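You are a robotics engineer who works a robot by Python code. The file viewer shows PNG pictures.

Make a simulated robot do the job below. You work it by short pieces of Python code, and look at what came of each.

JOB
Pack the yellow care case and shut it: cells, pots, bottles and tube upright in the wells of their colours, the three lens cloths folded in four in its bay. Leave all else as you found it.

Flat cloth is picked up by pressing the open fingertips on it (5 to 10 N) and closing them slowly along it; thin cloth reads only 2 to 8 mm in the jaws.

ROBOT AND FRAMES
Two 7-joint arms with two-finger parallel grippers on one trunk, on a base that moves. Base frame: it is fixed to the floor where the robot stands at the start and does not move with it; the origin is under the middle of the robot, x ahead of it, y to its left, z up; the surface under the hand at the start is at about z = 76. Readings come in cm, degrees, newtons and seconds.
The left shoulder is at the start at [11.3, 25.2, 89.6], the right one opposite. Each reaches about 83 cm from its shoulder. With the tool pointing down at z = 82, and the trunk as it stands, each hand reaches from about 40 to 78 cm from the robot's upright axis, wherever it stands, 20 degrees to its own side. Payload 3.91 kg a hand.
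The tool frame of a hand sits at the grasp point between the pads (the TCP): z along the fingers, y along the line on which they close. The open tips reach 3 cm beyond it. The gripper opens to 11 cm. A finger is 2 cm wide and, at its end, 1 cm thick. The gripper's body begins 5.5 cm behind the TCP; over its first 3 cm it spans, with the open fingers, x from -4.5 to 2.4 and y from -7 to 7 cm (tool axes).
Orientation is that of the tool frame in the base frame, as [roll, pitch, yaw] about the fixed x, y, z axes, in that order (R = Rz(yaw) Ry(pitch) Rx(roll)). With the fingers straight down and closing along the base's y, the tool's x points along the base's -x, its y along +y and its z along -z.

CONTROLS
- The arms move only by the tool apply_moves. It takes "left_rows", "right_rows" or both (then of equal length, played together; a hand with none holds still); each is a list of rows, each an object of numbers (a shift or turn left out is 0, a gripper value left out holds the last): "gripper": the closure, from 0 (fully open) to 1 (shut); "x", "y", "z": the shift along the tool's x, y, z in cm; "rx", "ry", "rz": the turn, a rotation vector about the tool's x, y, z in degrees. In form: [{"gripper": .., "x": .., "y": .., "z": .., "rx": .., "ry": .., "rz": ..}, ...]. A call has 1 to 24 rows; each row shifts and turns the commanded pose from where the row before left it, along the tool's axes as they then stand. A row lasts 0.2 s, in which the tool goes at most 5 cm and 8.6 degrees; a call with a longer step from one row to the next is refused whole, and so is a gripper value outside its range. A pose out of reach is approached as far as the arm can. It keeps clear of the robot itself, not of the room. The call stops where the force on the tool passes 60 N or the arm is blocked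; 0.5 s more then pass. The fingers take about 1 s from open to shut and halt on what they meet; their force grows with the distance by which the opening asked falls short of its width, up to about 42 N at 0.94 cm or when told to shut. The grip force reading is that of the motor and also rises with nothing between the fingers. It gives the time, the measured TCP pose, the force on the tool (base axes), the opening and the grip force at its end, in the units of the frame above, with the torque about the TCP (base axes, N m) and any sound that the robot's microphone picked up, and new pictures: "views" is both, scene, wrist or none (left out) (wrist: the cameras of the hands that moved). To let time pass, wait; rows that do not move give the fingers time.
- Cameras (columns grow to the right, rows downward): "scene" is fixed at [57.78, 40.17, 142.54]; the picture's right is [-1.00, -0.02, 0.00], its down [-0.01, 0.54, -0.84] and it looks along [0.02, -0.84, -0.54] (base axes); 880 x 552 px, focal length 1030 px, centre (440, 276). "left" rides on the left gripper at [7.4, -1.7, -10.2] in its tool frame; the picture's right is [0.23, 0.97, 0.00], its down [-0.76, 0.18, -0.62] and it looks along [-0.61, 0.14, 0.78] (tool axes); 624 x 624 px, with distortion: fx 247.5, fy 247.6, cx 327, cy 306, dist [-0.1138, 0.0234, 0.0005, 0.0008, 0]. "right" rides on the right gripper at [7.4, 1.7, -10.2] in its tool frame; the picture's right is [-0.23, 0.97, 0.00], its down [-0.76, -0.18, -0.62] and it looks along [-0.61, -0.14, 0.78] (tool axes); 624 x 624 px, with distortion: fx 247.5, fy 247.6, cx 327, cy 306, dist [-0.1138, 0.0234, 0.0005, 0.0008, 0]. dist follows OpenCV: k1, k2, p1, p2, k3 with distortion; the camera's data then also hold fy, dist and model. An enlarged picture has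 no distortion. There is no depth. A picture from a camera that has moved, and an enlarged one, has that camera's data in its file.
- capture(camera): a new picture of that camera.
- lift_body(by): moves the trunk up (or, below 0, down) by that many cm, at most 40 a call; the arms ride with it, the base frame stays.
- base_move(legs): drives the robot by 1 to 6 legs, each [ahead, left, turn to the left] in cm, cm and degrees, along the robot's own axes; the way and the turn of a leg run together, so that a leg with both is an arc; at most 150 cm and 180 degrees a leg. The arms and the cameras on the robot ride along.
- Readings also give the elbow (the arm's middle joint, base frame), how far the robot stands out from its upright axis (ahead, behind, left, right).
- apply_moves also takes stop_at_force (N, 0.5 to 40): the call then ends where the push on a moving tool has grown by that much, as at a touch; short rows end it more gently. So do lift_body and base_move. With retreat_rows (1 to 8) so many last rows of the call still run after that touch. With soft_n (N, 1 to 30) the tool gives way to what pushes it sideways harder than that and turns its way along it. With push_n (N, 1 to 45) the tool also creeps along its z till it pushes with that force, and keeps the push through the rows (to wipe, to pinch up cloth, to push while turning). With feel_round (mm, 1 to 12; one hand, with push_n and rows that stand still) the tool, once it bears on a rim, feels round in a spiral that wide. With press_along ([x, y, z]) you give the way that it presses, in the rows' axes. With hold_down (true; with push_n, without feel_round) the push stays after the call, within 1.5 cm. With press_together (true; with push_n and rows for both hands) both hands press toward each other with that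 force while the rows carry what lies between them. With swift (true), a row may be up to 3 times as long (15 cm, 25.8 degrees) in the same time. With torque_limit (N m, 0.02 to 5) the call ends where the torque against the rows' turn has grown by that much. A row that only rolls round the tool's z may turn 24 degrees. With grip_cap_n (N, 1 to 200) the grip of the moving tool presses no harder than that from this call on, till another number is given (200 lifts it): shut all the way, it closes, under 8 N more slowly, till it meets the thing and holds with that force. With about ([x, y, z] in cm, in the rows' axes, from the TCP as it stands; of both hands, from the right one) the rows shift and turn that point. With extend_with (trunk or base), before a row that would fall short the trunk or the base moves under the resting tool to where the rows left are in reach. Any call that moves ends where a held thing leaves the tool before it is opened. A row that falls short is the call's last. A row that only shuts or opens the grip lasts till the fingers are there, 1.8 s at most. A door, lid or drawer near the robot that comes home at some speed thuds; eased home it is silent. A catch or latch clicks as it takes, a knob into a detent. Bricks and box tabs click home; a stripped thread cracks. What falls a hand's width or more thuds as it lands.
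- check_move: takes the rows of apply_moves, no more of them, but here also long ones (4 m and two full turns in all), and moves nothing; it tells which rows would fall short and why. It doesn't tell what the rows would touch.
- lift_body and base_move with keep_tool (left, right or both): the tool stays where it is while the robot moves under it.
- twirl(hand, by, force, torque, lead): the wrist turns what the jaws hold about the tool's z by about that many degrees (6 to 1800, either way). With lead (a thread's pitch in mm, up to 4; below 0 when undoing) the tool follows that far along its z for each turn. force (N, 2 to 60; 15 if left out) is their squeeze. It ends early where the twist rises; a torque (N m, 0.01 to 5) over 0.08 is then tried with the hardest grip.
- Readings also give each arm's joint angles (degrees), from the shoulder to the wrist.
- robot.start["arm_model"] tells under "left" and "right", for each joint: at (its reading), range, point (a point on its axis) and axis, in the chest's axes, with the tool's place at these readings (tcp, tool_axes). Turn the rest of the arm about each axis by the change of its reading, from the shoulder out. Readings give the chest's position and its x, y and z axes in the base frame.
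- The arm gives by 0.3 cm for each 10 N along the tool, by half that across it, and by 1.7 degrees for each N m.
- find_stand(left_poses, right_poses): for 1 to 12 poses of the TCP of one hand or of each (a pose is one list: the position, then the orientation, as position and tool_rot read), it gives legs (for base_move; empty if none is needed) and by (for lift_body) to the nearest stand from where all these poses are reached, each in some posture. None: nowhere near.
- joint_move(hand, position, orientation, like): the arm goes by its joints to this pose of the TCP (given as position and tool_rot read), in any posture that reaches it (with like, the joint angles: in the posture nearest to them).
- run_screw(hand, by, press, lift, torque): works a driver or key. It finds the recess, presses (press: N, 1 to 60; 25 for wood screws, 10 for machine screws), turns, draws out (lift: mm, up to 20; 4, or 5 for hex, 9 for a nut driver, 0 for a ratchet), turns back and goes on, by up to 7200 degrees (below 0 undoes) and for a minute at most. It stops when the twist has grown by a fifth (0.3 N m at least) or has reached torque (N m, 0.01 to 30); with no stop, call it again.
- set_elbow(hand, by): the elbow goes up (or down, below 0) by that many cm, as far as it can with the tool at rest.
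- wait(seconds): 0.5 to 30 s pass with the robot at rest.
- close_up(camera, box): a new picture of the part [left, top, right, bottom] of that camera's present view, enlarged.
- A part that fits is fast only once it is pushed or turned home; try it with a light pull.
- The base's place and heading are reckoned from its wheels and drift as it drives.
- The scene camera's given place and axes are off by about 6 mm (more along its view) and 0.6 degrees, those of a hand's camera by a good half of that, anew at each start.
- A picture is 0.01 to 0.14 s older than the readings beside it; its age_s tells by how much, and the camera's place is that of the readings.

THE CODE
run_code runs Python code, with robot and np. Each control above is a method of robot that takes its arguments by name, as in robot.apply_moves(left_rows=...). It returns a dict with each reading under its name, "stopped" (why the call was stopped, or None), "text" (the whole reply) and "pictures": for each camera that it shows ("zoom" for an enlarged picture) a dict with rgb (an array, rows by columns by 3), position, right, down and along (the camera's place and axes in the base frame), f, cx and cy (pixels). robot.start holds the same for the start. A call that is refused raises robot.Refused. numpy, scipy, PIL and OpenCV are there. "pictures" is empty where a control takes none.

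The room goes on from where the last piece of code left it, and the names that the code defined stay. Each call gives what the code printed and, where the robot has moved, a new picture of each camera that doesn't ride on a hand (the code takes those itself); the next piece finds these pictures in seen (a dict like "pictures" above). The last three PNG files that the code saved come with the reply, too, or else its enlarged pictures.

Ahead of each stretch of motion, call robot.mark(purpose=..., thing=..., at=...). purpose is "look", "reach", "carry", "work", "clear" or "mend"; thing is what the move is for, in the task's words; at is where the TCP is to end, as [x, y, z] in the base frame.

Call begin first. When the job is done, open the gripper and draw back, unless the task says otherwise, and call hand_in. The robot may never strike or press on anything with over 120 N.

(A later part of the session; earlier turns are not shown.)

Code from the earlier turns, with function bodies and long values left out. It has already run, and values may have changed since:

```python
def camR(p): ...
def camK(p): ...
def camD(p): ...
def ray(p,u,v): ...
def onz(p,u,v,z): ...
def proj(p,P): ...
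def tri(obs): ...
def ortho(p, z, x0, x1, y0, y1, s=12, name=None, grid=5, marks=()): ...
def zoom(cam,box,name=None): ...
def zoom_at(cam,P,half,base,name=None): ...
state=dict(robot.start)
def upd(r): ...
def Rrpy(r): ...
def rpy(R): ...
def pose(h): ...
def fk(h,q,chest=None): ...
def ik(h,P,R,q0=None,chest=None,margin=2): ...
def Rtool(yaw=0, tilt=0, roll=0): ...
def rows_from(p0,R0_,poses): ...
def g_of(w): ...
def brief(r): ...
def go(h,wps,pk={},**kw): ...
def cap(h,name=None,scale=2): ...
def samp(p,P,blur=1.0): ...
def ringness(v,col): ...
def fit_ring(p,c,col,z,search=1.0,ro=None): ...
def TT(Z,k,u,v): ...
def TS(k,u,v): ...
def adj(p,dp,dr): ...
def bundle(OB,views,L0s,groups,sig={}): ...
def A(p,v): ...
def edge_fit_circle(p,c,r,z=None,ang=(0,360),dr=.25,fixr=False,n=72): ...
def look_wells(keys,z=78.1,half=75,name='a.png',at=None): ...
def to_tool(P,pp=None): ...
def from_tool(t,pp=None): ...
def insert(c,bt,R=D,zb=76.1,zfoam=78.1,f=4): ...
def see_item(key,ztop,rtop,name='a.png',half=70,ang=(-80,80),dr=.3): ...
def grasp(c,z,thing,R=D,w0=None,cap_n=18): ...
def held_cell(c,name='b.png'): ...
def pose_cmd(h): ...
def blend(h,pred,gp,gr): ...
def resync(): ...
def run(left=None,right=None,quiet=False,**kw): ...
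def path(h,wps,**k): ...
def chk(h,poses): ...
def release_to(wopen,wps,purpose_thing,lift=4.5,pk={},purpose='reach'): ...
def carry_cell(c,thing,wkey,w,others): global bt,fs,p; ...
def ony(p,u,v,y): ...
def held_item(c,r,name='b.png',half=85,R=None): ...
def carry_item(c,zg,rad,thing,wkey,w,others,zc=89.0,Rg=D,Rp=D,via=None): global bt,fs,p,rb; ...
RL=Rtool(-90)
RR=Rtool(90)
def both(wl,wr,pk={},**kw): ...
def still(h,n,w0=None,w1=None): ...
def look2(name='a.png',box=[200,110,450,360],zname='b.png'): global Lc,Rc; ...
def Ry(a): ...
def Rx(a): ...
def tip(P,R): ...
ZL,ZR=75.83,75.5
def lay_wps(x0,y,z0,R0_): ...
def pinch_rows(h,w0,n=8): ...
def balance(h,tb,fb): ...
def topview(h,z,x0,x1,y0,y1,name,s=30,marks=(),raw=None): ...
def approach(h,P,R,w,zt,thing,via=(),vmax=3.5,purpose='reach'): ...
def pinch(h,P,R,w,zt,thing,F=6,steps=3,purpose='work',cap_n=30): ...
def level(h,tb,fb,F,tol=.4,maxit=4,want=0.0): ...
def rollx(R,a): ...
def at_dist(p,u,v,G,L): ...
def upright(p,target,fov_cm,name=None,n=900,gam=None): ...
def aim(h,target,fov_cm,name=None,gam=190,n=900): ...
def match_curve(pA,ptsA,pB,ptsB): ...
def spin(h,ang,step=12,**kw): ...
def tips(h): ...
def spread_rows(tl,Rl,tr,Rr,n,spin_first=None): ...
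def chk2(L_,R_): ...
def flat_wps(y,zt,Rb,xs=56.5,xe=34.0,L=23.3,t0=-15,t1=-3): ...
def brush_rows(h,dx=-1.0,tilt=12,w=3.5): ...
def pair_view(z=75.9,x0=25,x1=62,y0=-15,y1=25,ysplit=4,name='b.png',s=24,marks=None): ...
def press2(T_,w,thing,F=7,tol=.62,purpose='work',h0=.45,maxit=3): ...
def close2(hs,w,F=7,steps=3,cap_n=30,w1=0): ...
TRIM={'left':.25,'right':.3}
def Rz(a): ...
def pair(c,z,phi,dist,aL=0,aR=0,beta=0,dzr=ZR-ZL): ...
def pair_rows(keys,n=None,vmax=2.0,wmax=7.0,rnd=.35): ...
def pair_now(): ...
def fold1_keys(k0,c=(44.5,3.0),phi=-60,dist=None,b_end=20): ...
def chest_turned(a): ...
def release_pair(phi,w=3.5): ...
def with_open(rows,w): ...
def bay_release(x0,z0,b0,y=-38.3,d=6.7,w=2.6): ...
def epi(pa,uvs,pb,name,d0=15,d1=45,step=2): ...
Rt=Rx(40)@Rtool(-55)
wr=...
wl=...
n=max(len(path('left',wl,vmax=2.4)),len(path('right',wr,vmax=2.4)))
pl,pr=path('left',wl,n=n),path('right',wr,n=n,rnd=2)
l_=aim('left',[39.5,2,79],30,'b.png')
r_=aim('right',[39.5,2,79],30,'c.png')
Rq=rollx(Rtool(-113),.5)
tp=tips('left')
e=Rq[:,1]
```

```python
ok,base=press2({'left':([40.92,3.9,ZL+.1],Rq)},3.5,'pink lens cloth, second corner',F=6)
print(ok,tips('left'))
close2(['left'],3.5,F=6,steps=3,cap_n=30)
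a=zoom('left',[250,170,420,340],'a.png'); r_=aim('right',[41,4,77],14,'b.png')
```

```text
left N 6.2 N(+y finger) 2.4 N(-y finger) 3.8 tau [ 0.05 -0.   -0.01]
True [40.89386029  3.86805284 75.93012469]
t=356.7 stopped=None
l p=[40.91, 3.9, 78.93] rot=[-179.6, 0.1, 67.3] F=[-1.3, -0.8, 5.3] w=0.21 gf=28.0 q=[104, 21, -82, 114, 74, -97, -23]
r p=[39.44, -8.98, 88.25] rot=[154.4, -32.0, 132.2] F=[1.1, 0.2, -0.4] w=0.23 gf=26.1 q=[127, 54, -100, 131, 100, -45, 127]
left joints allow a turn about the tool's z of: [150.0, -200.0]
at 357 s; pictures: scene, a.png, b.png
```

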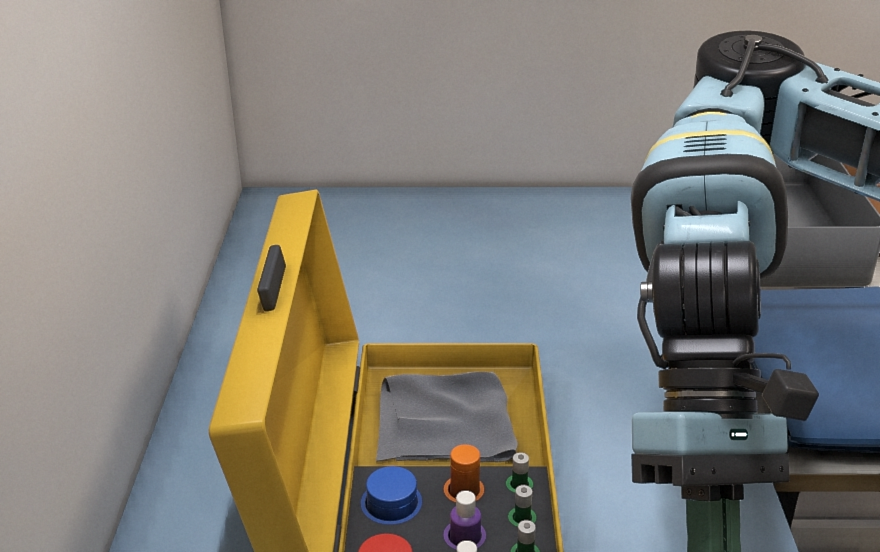

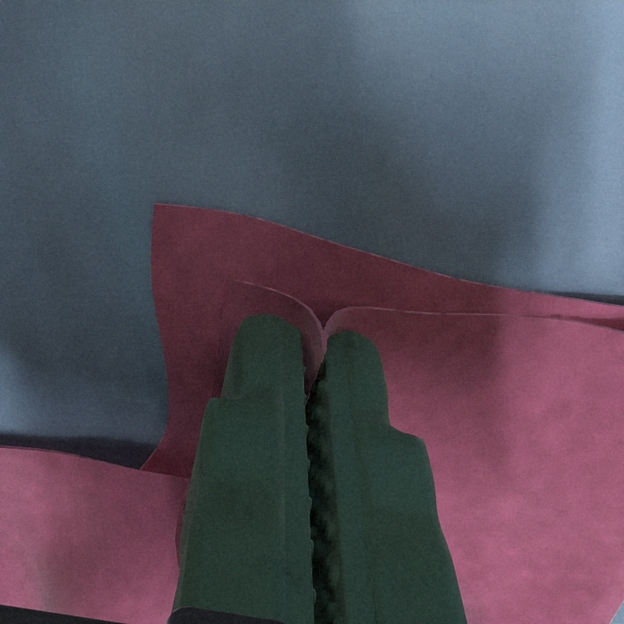

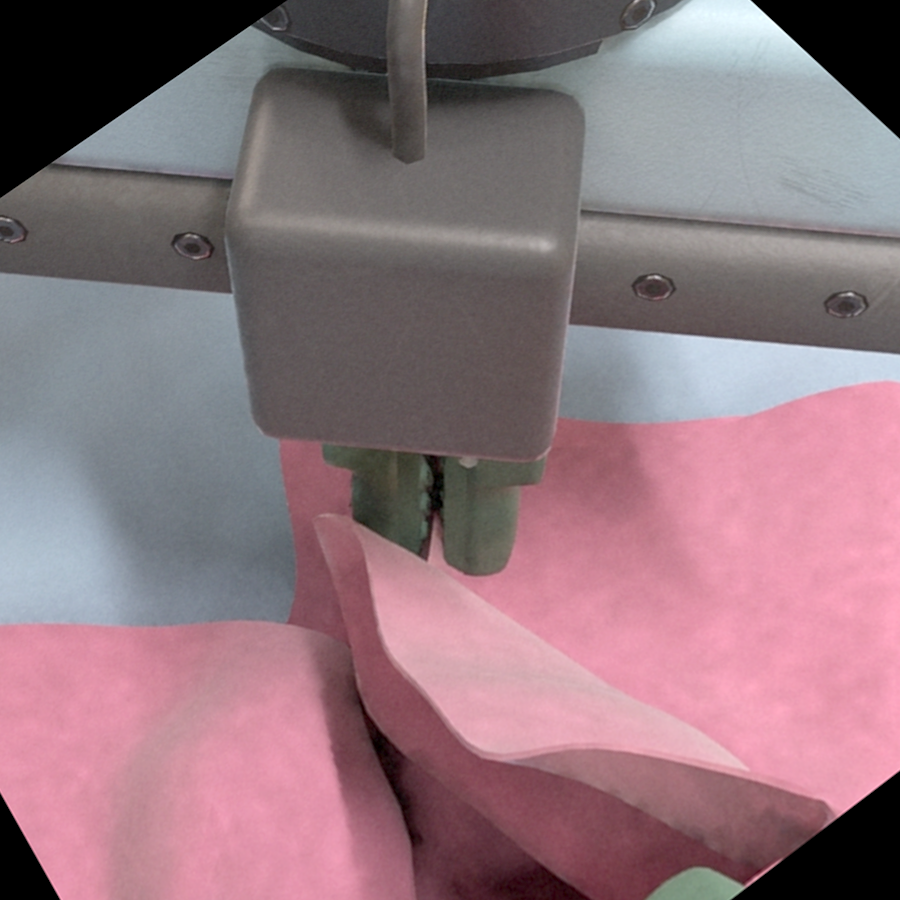

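```python
RLo=Ry(-15)@Rx(-8)@RL; RRo=Ry(-15)@Rx(8)@Rtool(88)
rows=spread_rows([52.5,13.2,101.5],RLo,[52.5,-3.8,101.2],RRo,22)
print(chk2(rows['left'],rows['right']),[round(float(np.linalg.norm(a[0]+3*a[1][:,2]-b[0]-3*b[1][:,2])),1) for a,b in zip(rows['left'],rows['right'])])
robot.mark(purpose='work',thing='pink lens cloth, spread it by two corners',at=list(rows['left'][-1][0]))
run(**rows); 
look2('a.png',None); l_=aim('left',[52.5,4,92],34,'b.png'); r_=aim('right',[52.5,5,92],34,'c.png')
```

```text
every row is in reach [14.9, 14.8, 14.7, 14.6, 14.6, 14.6, 14.6, 14.6, 14.6, 14.7, 14.8, 14.9, 15.1, 15.2, 15.4, 15.6, 15.9, 16.1, 16.4, 16.7, 16.9, 17.0]
t=361.5 stopped=None
l p=[51.75, 13.57, 104.14] rot=[165.1, 7.5, 88.0] F=[-0.6, -2.2, 0.6] w=0.2 gf=27.8 q=[130, 35, -69, 105, 91, -101, -21]
r p=[51.62, -4.28, 104.05] rot=[-165.0, 8.4, -89.8] F=[1.1, -0.6, -0.2] w=0.23 gf=25.8 q=[143, 24, -85, 99, 97, -88, -12]
left joints allow a turn about the tool's z of: [150.0, -190.0]
right joints allow a turn about the tool's z of: [190.0, -160.0]
at 363 s; pictures: scene, a.png, b.png, c.png
```

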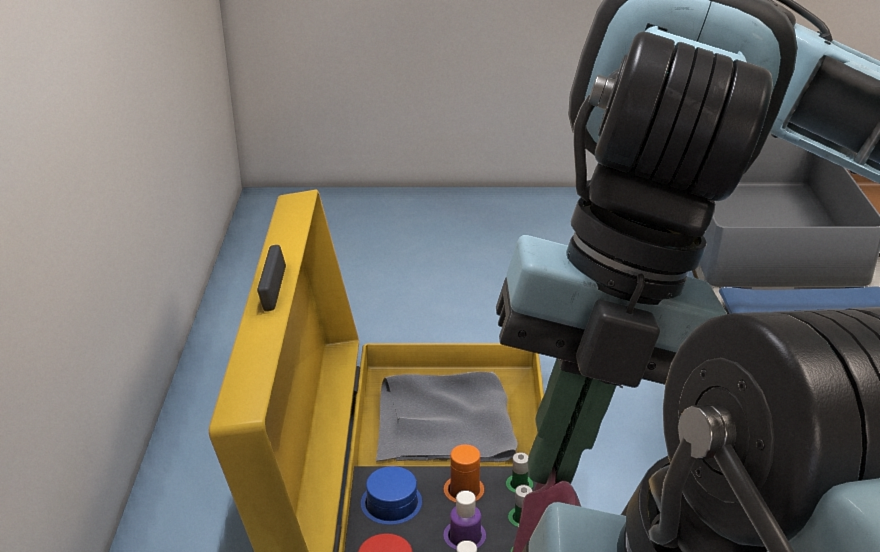

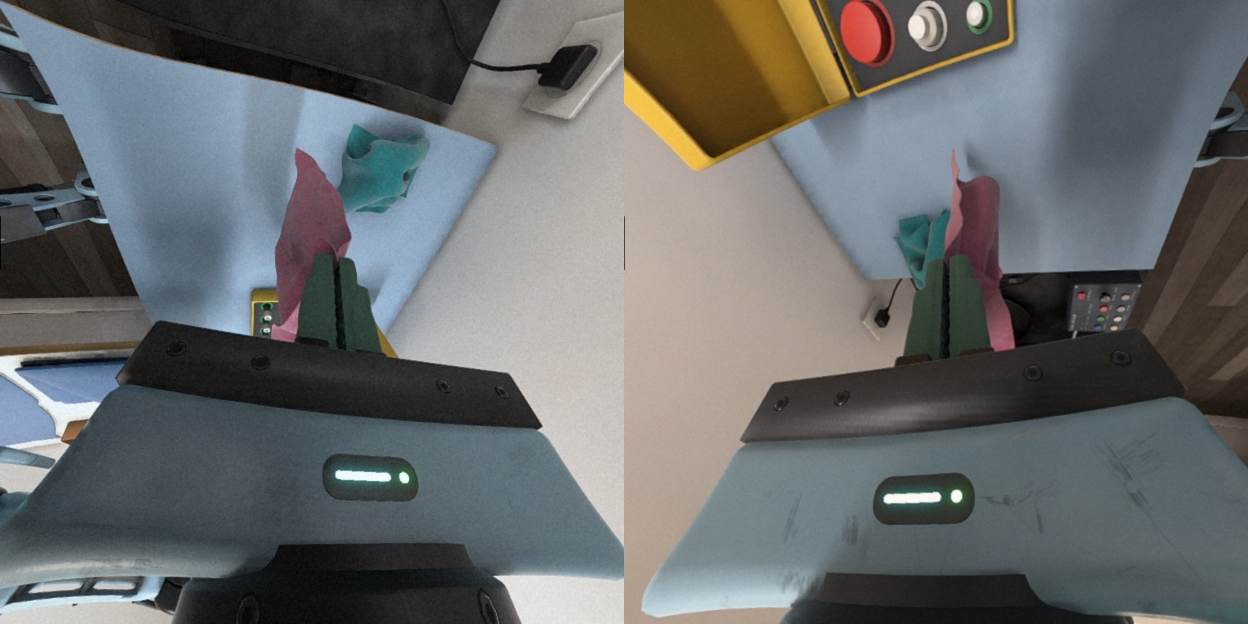

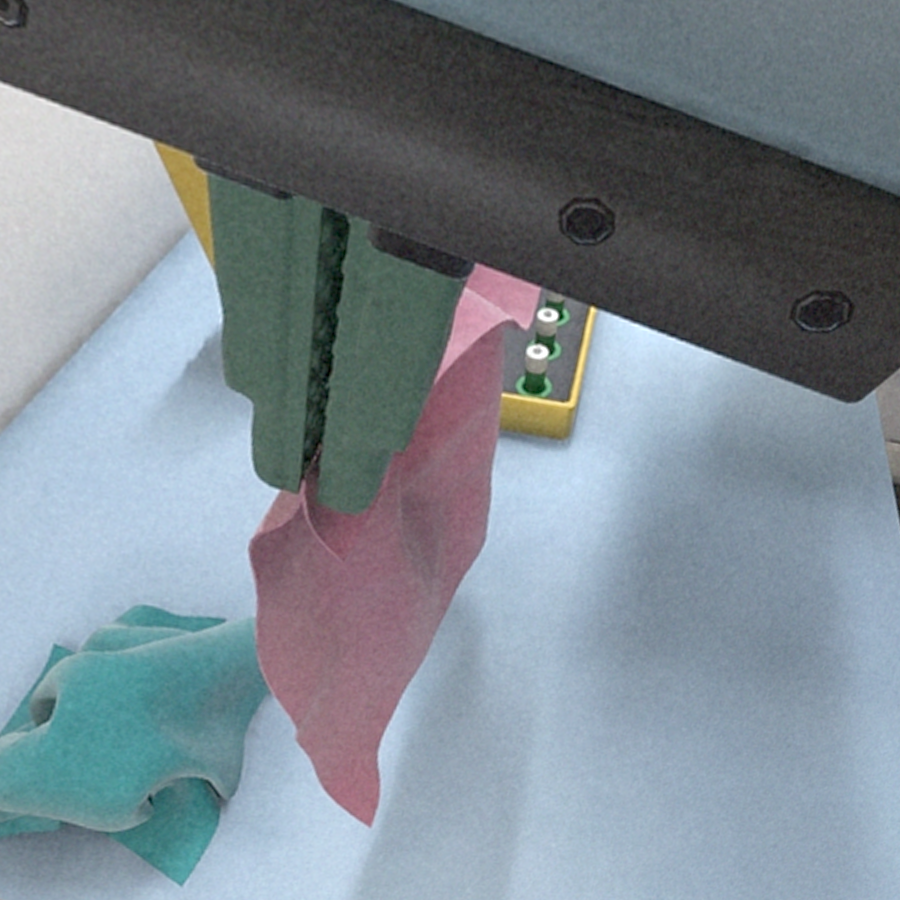

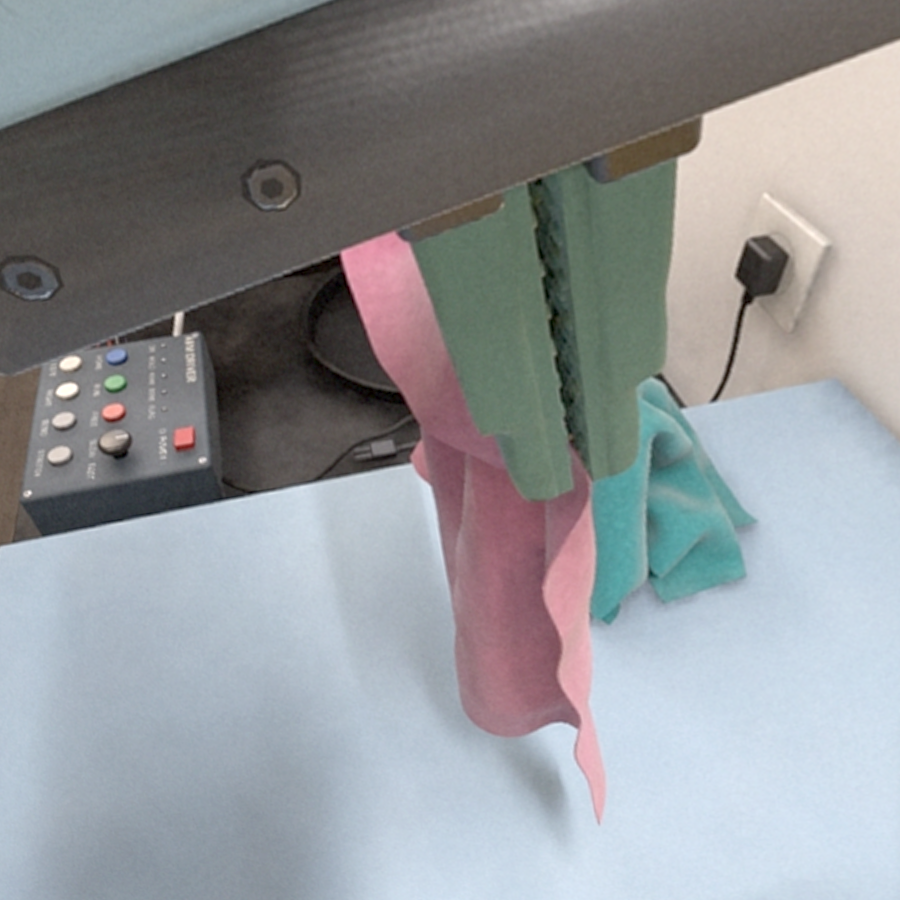

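```python
tl,tr=tips('left'),tips('right'); print(tl,tr)
L_=[(tip(tl+[0,.25*(i+1),0],RLo),RLo,None) for i in range(7)]; R_=[(tip(tr-[0,.25*(i+1),0],RRo),RRo,None) for i in range(7)]
robot.mark(purpose='work',thing='pink lens cloth, draw its edge straight',at=list(L_[-1][0]))
run(left=L_,right=R_,stop_at_force=1.5); print(pair_now())
l_=aim('left',[52.5,4,92],34,'b.png'); r_=aim('right',[52.5,5,92],34,'c.png')
```

```text
[ 52.50326483  13.18709213 101.41821339] [ 52.4629389   -3.81931659 101.19400997]
t=364.9 stopped=None
l p=[51.75, 15.37, 104.13] rot=[165.1, 7.5, 88.0] F=[-0.7, -1.6, 0.1] w=0.2 gf=27.0 q=[129, 38, -68, 106, 92, -101, -23]
r p=[51.63, -5.98, 104.03] rot=[-165.1, 8.4, -89.9] F=[1.3, 0.0, 0.0] w=0.23 gf=25.3 q=[142, 27, -85, 101, 97, -88, -13]
left joints allow a turn about the tool's z of: [150.0, -190.0]
right joints allow a turn about the tool's z of: [190.0, -160.0]
[np.float64(52.47321964530516), np.float64(4.690740246932165), np.float64(101.36155209742125), -0.17971360631197728, 20.51102441767746]
at 366 s; pictures: scene, b.png, c.png
```

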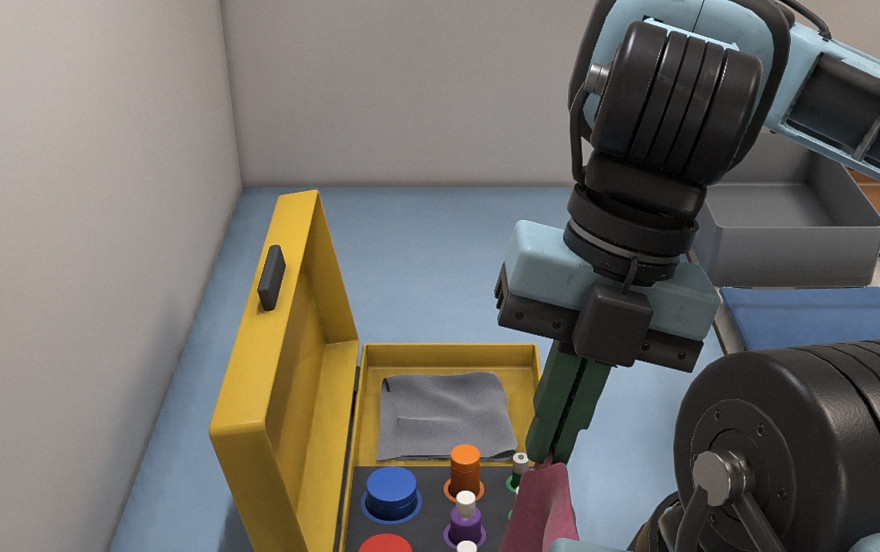

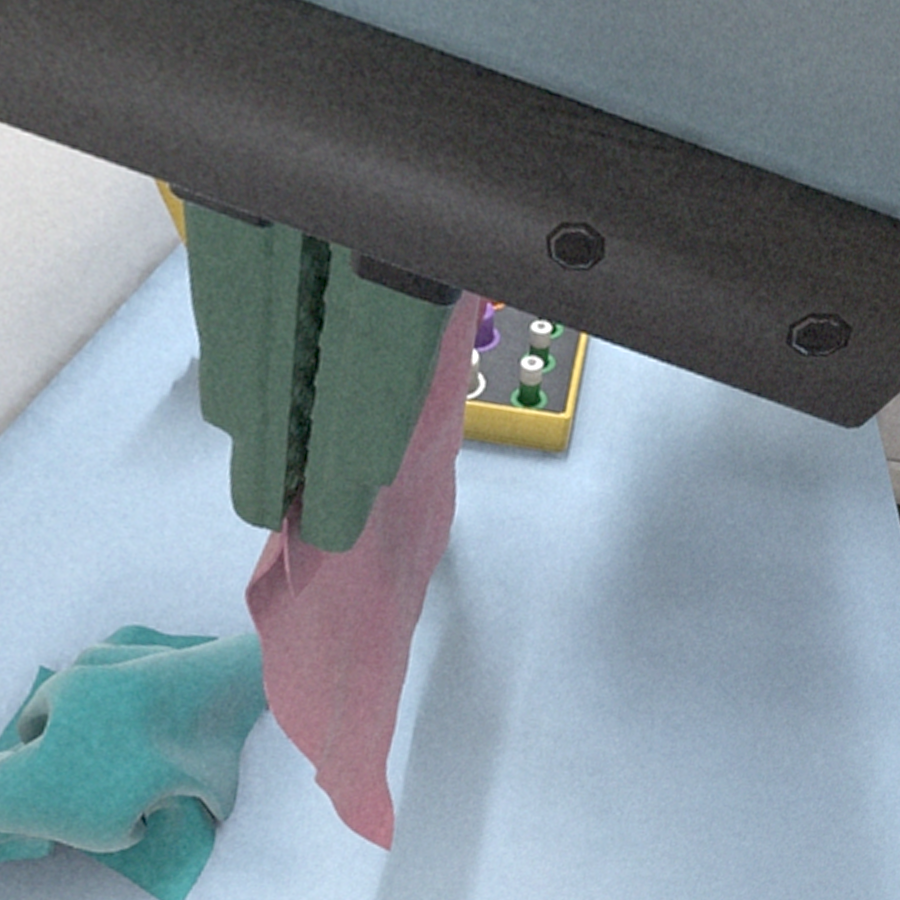

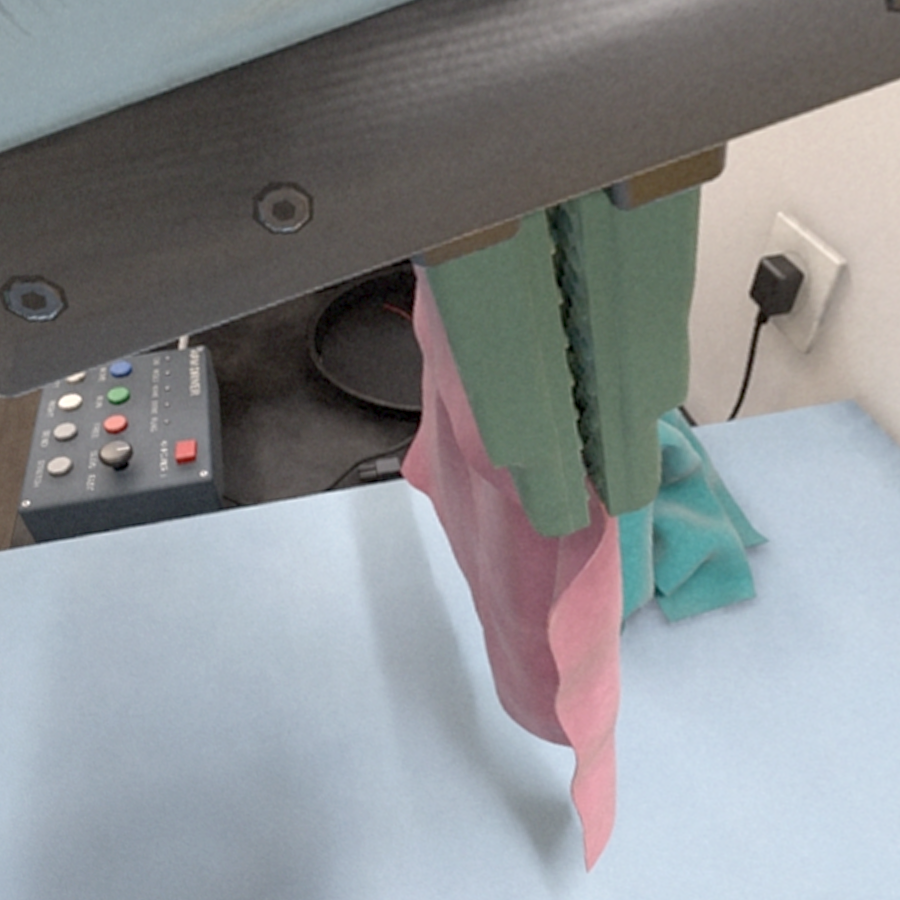

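```python
print(tri([(l_,390,849),(r_,402,472)]), tri([(l_,450,535),(r_,590,872)]))
```

```text
(array([52.24079502, 14.74150567, 80.9521104 ]), [0.03, 0.03]) (array([55.51076996, -5.77850394, 74.6882928 ]), [0.68, 0.68])
at 366 s; pictures: none, as the robot has not moved
```

```python
wl=flat_wps(14.85,ZL,Rx(-8)@RL,xs=55.5,xe=35.3,L=20.4); wr=flat_wps(-5.5,ZR+.1,Rx(8)@Rtool(88),xs=55.5,xe=35.3,L=20.4)
n=max(len(path('left',wl,vmax=2.4)),len(path('right',wr,vmax=2.4))); pl,pr=path('left',wl,n=n,rnd=2),path('right',wr,n=n,rnd=2)
print(n,chk2(pl,pr))
robot.mark(purpose='work',thing='pink lens cloth, lay it flat',at=list(pl[-1][0]))
run(left=pl,right=pr)
look2('a.png',[220,150,460,390],'c.png'); pair_view()
```

```text
16 every row is in reach
t=369.2 stopped=None
l p=[35.15, 15.19, 79.64] rot=[176.8, 8.1, 89.5] F=[0.1, -1.4, 1.0] w=0.2 gf=27.2 q=[102, 49, -83, 139, 71, -86, -2]
r p=[35.14, -5.96, 79.51] rot=[-177.3, 7.9, -91.7] F=[0.5, -0.5, 0.3] w=0.23 gf=25.7 q=[121, 29, -102, 132, 75, -75, 17]
left joints allow a turn about the tool's z of: [170.0, -180.0]
right joints allow a turn about the tool's z of: [160.0, -190.0]
at 369 s; pictures: scene, a.png, c.png, b.png
```

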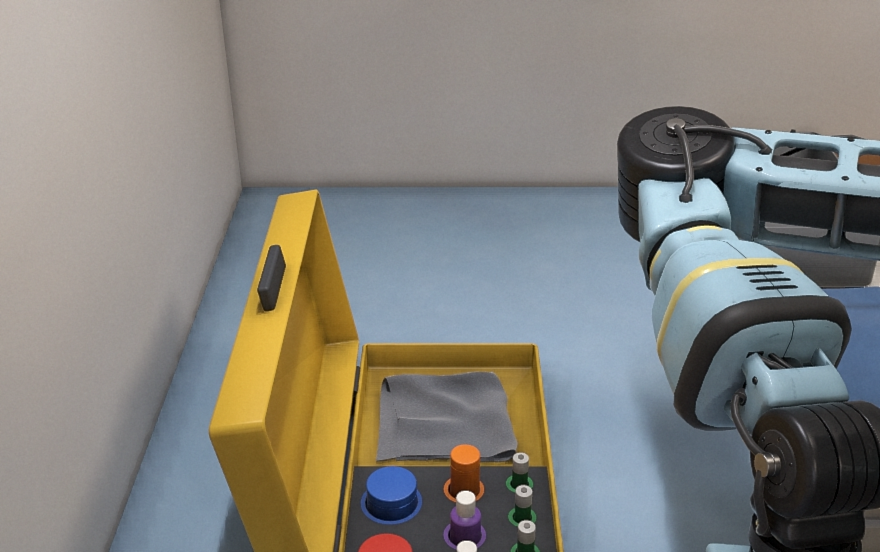

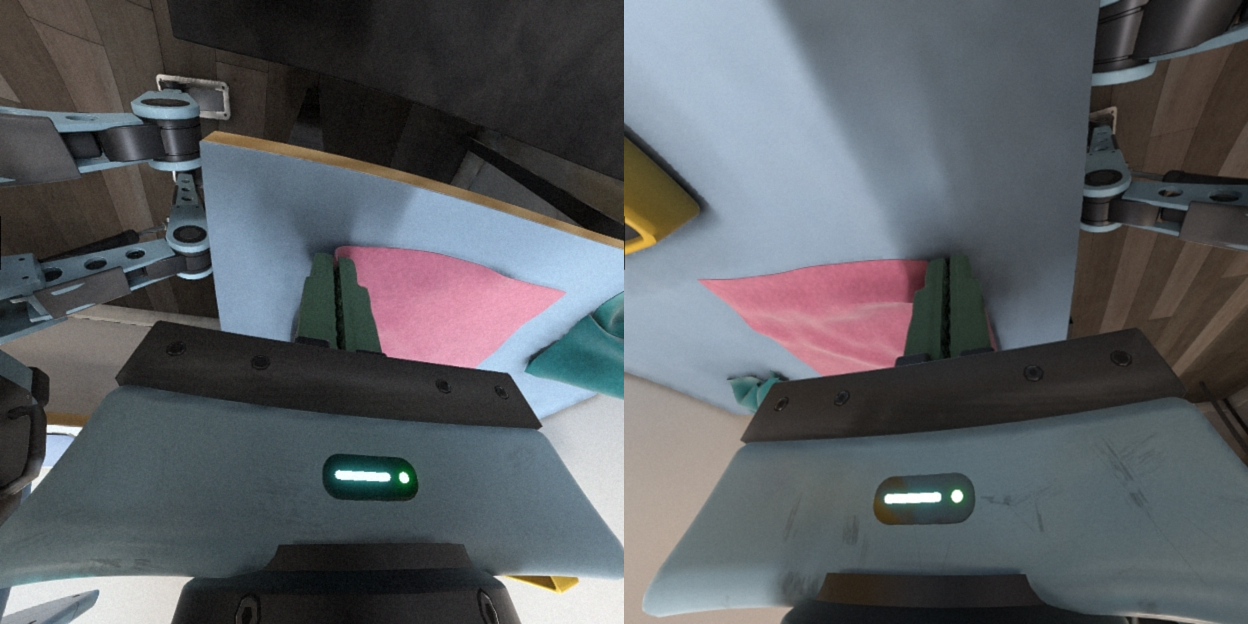

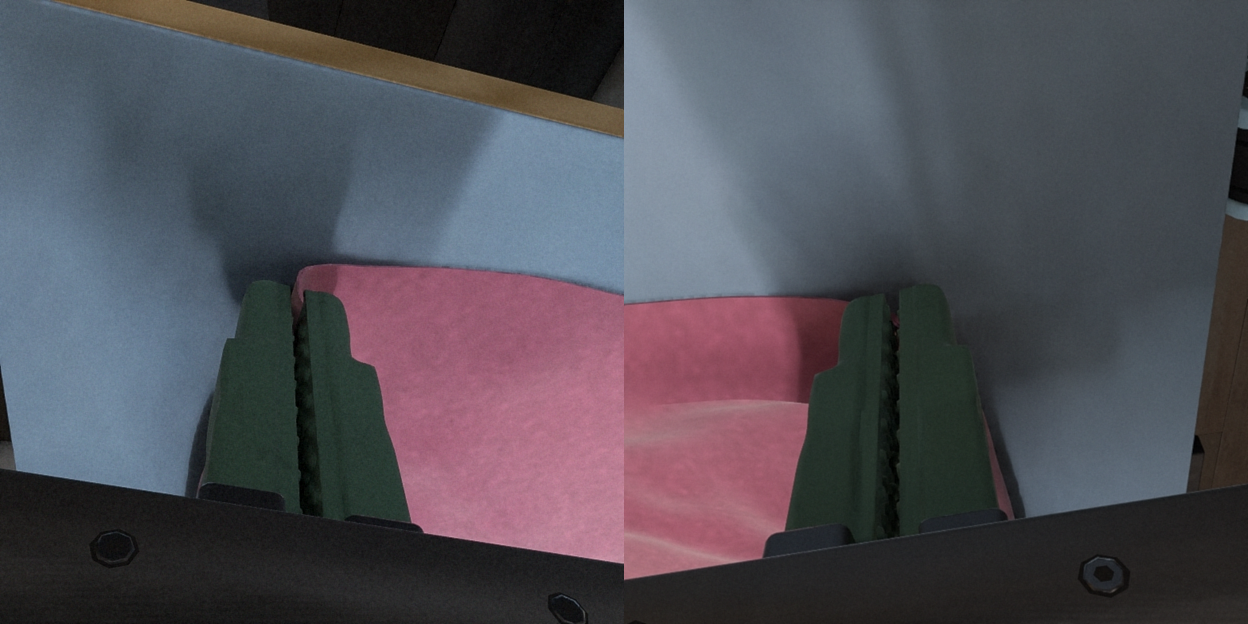

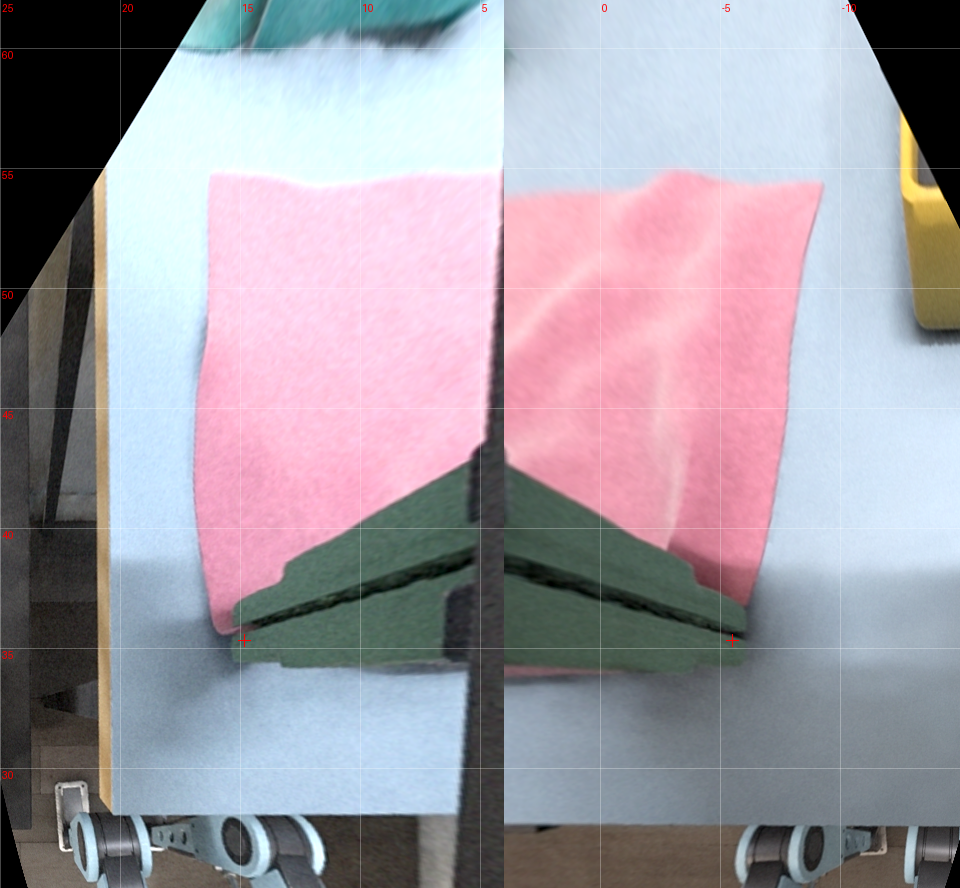

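```python
bl,br=brush_rows('left'),brush_rows('right')
pl=bl+path('left',[(np.array([36,15,87.]),RL,None),(np.array([42.3,14.8,86]),RL,4.6)],start=bl[-1][:2],n=6)
pr=br+path('right',[(np.array([36,-6,87.]),RR,None),(np.array([42.0,-6.3,86]),RR,4.6)],start=br[-1][:2],n=6)
pl=pl[:6]+with_open(pl[6:],4.6); pr=pr[:6]+with_open(pr[6:],4.6)
print(chk2(pl,pr))
robot.mark(purpose='clear',thing='pink lens cloth',at=[42.3,14.8,86])
run(left=pl,right=pr)
look2('a.png',None); pair_view()
```

```text
every row is in reach
t=372.1 stopped=None
l p=[42.32, 14.81, 85.87] rot=[-179.8, -0.1, 90.1] F=[-0.7, -1.5, 0.2] w=4.63 gf=0.1 q=[112, 40, -79, 122, 85, -98, -9]
r p=[42.08, -6.38, 85.97] rot=[-180.0, 0.0, -90.1] F=[0.7, -0.4, -0.1] w=4.6 gf=0.0 q=[128, 26, -96, 116, 92, -84, 0]
left joints allow a turn about the tool's z of: [160.0, -180.0]
right joints allow a turn about the tool's z of: [170.0, -170.0]
at 372 s; pictures: scene, a.png, b.png
```

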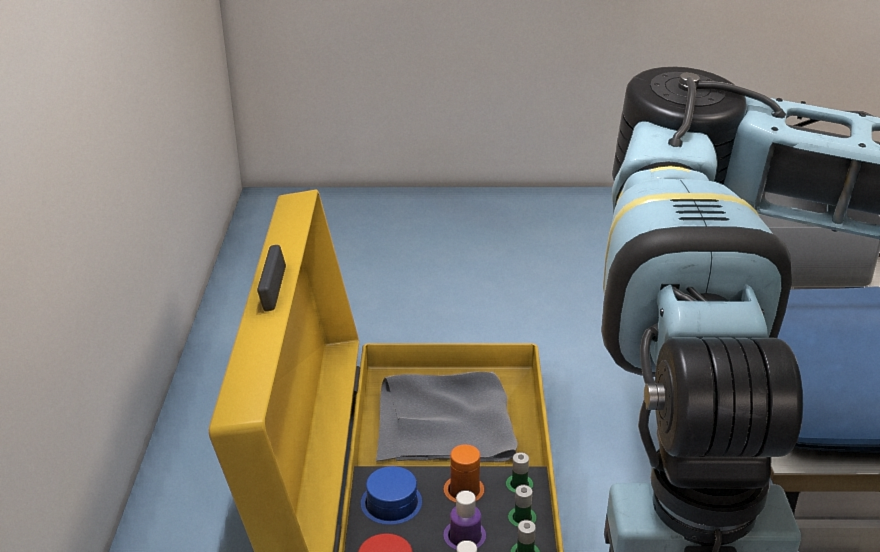

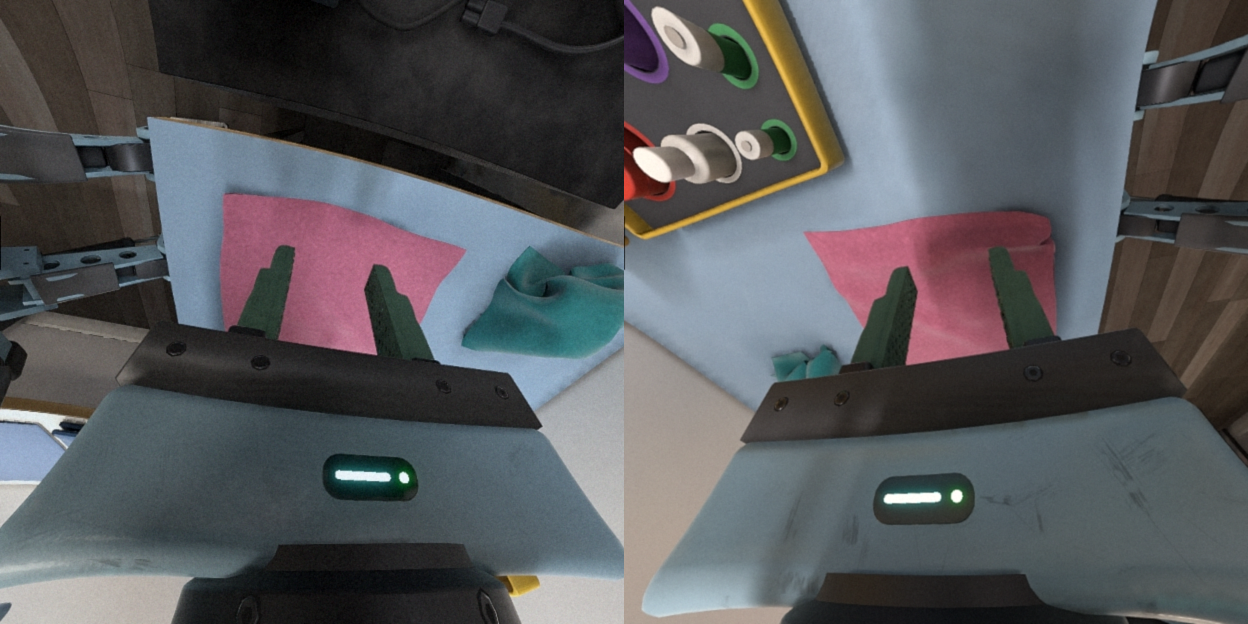

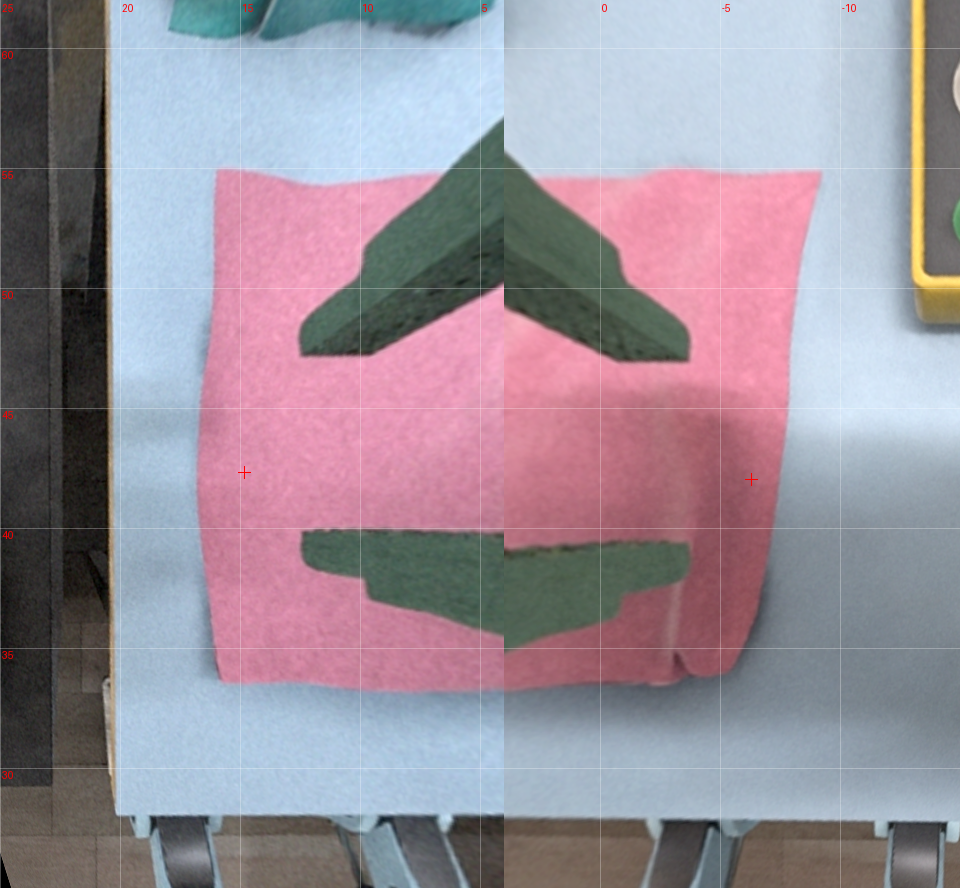

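```python
topview('right',75.8,31,57,-11,3,'a.png',s=34,marks=[(42.3+2.8,-5.6),(42.3-2.8,-5.6)])
topview('left',75.9,31,57,6,20,'b.png',s=34,marks=[(42.4+2.8,14.85),(42.4-2.8,14.85)])
r_=aim('right',[36,-4,76],12,'c.png')
```

```text
at 372 s; pictures: a.png, b.png, c.png
```

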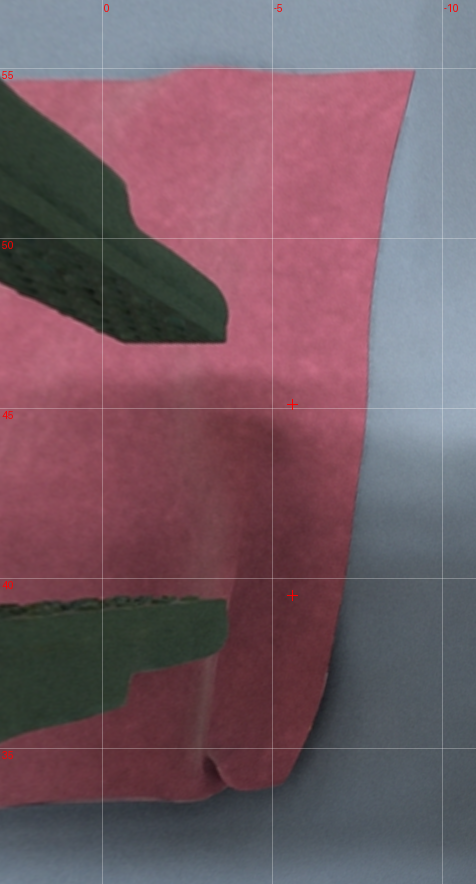

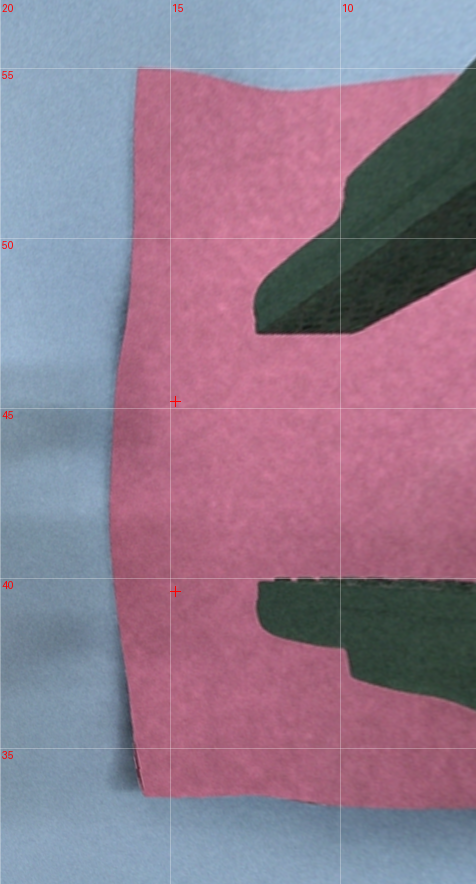

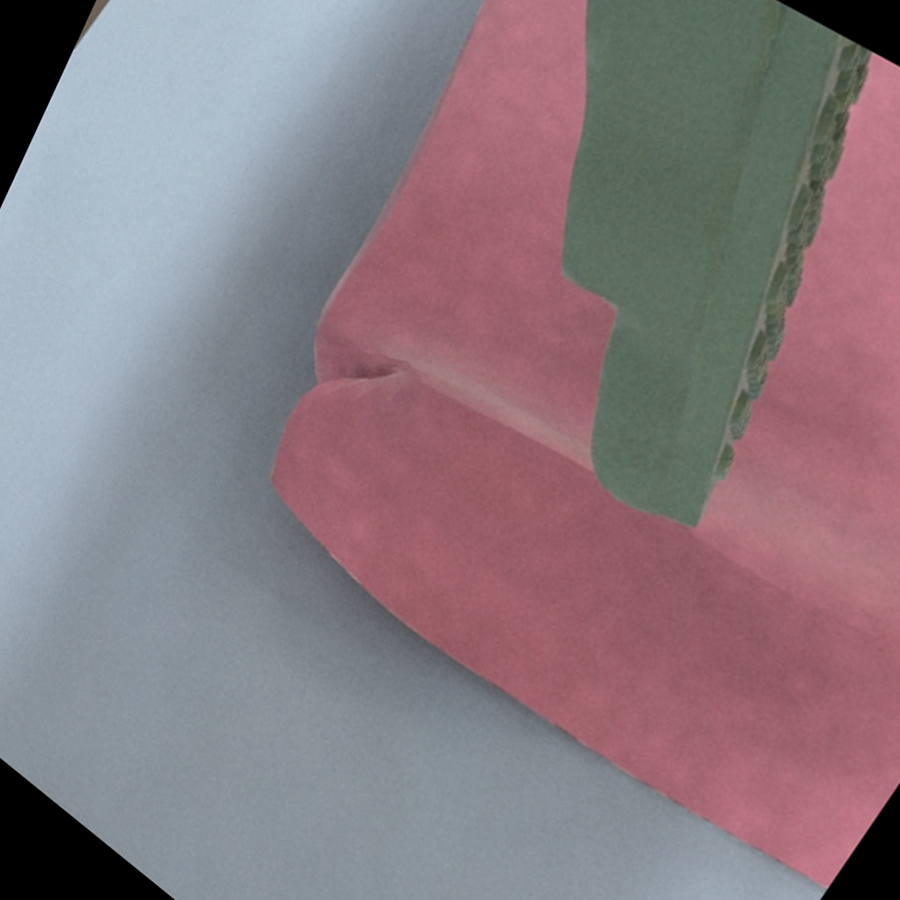

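```python
ok,base=press2({'left':([42.3,14.85,ZL],rollx(RL,.5)),'right':([42.6,-5.8,ZR],rollx(Rtool(85),-.9))},4.6,'pink lens cloth, first fold',F=7)
print(ok,tips('left'),tips('right'))
if ok: close2(['left','right'],4.6,F=7,steps=3,cap_n=30)
look2('a.png',[220,150,460,390],'b.png')
```

```text
left N 10.3 N(+y finger) 0.9 N(-y finger) 9.4 tau [0.25 0.06 0.03]
right N 7.0 N(+y finger) 3.4 N(-y finger) 3.6 tau [ 0.    0.04 -0.02]
  roll {'left': np.float64(0.83), 'right': np.float64(0.02)}
left N 4.7 N(+y finger) 6.3 N(-y finger) -1.6 tau [-0.19 -0.   -0.01]
right N 7.7 N(+y finger) 2.8 N(-y finger) 4.9 tau [ 0.04  0.07 -0.01]
  roll {'left': np.float64(-0.46), 'right': np.float64(0.2)}
left N 4.8 N(+y finger) 4.9 N(-y finger) -0.1 tau [-0.12  0.02 -0.  ]
right N 7.2 N(+y finger) 2.2 N(-y finger) 4.9 tau [0.05 0.03 0.  ]
  roll {'left': np.float64(-0.94), 'right': np.float64(0.26)}
left N 8.1 N(+y finger) -0.2 N(-y finger) 8.3 tau [0.23 0.04 0.02]
right N 7.3 N(+y finger) 5.7 N(-y finger) 1.6 tau [-0.11  0.06 -0.03]
False [42.32400019 14.80764466 75.86004241] [42.6427703  -5.73769745 75.49005935]
at 377 s; pictures: scene, a.png, b.png
```

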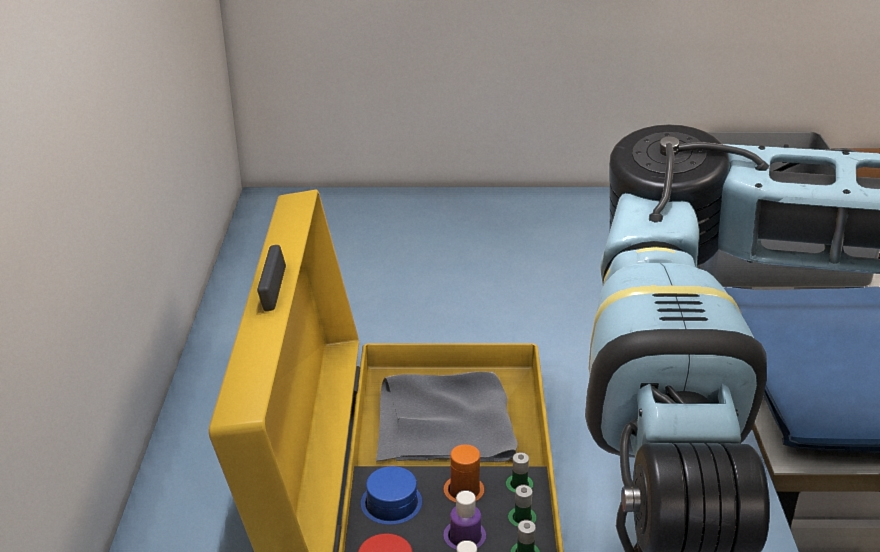

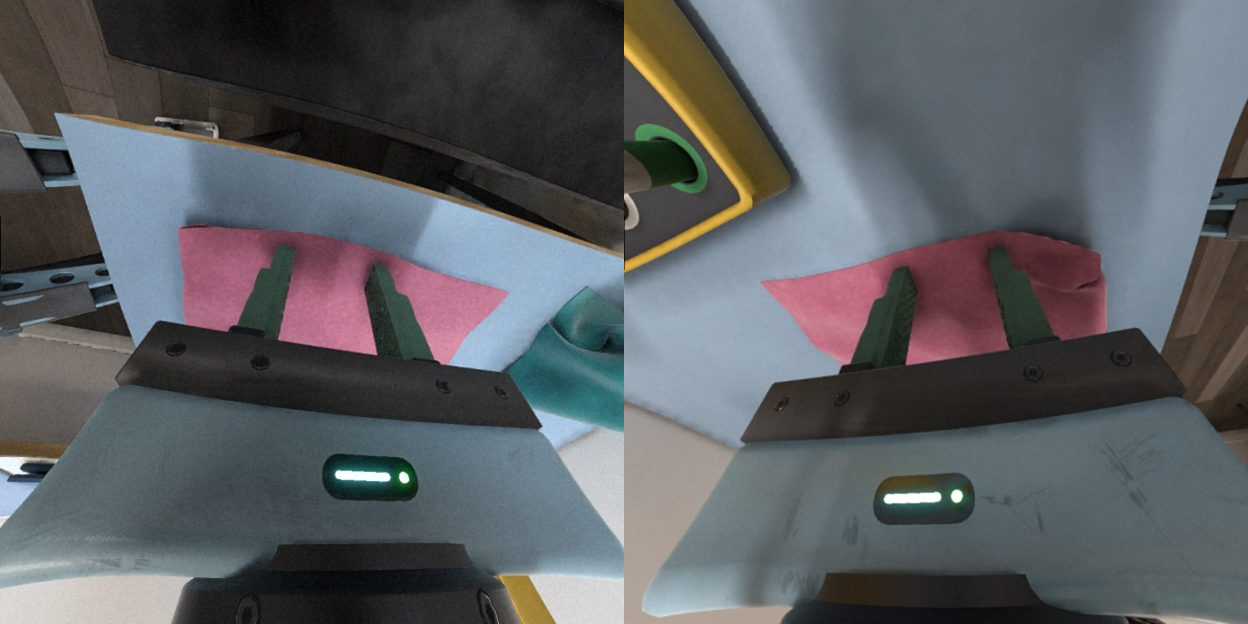

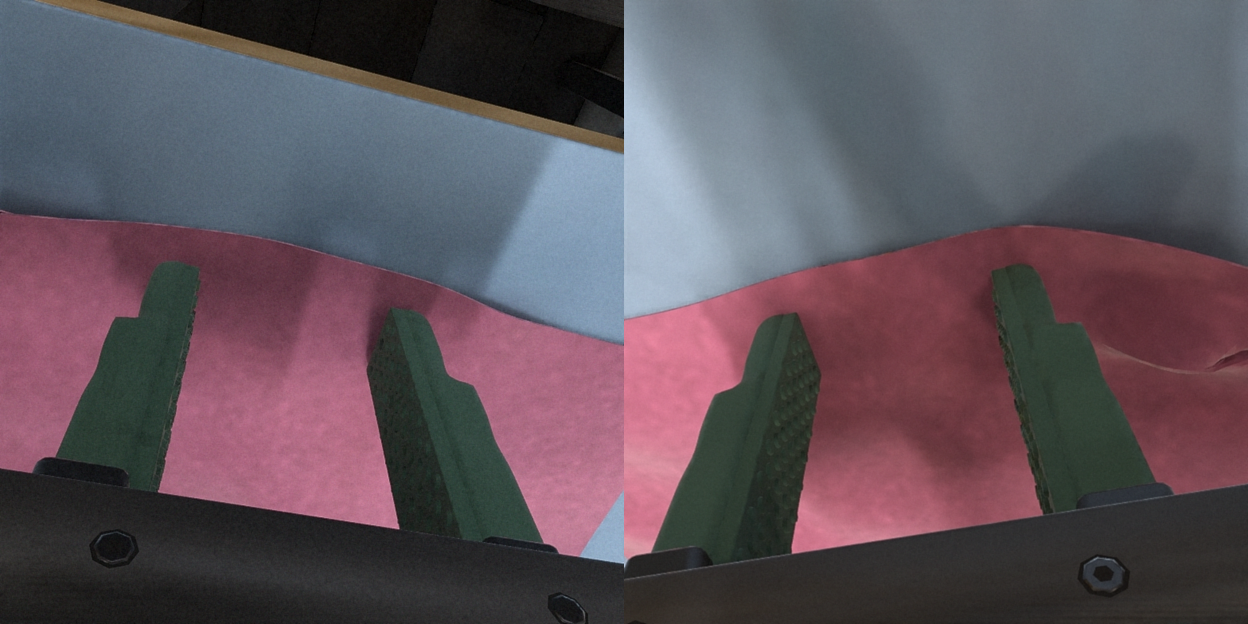

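```python
print(TRIM,state['left_tool_rot'],state['right_tool_rot'])
rows={}
for h,a in(('left',.68),('right',-.2)):
    p0,R=pose_cmd(h); Rn=rollx(R,a); rows[h]=[(tip(p0+3*R[:,2],Rn),Rn,None)]*3
run(**rows,push_n=7,quiet=True)
es={}
for h in('left','right'):
    N,diff,dd=balance(h,*base[h]); es[h]=diff/max(N,1); TRIM[h]=-np.clip(diff,-N,N)*dd*3.6*.6
print(es,TRIM,state['left_tool_rot'],state['right_tool_rot'])
if max(abs(v) for v in es.values())<.75:
    close2(['left','right'],4.6,F=7,steps=3,cap_n=30)
look2('a.png',[220,150,460,390],'b.png')
```

```text
{'left': np.float64(0.7914489398439971), 'right': np.float64(-0.3935296897329948)} [179.9, -0.2, 90.1] [179.7, -0.2, -95.0]
N 8.0 N(+y finger) 2.6 N(-y finger) 5.3 tau [0.09 0.01 0.01]
N 5.9 N(+y finger) 2.6 N(-y finger) 3.3 tau [ 0.01  0.03 -0.01]
{'left': np.float64(-0.33852000803859505), 'right': np.float64(-0.11811684300210612)} {'left': np.float64(0.1583818732693362), 'right': np.float64(0.04062542364321945)} [-179.6, -0.2, 90.1] [179.5, -0.1, -95.0]
t=384.8 stopped=None
l p=[42.4, 14.79, 78.85] rot=[-179.5, -0.1, 90.2] F=[-0.7, -1.3, 7.5] w=0.21 gf=25.3 q=[105, 40, -82, 121, 77, -94, -11]
r p=[42.64, -5.76, 78.48] rot=[179.5, 0.1, -94.8] F=[1.2, 0.1, 6.5] w=0.2 gf=42.5 q=[120, 24, -100, 113, 84, -80, 4]
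left joints allow a turn about the tool's z of: [160.0, -190.0]
right joints allow a turn about the tool's z of: [170.0, -170.0]
at 385 s; pictures: scene, a.png, b.png
```

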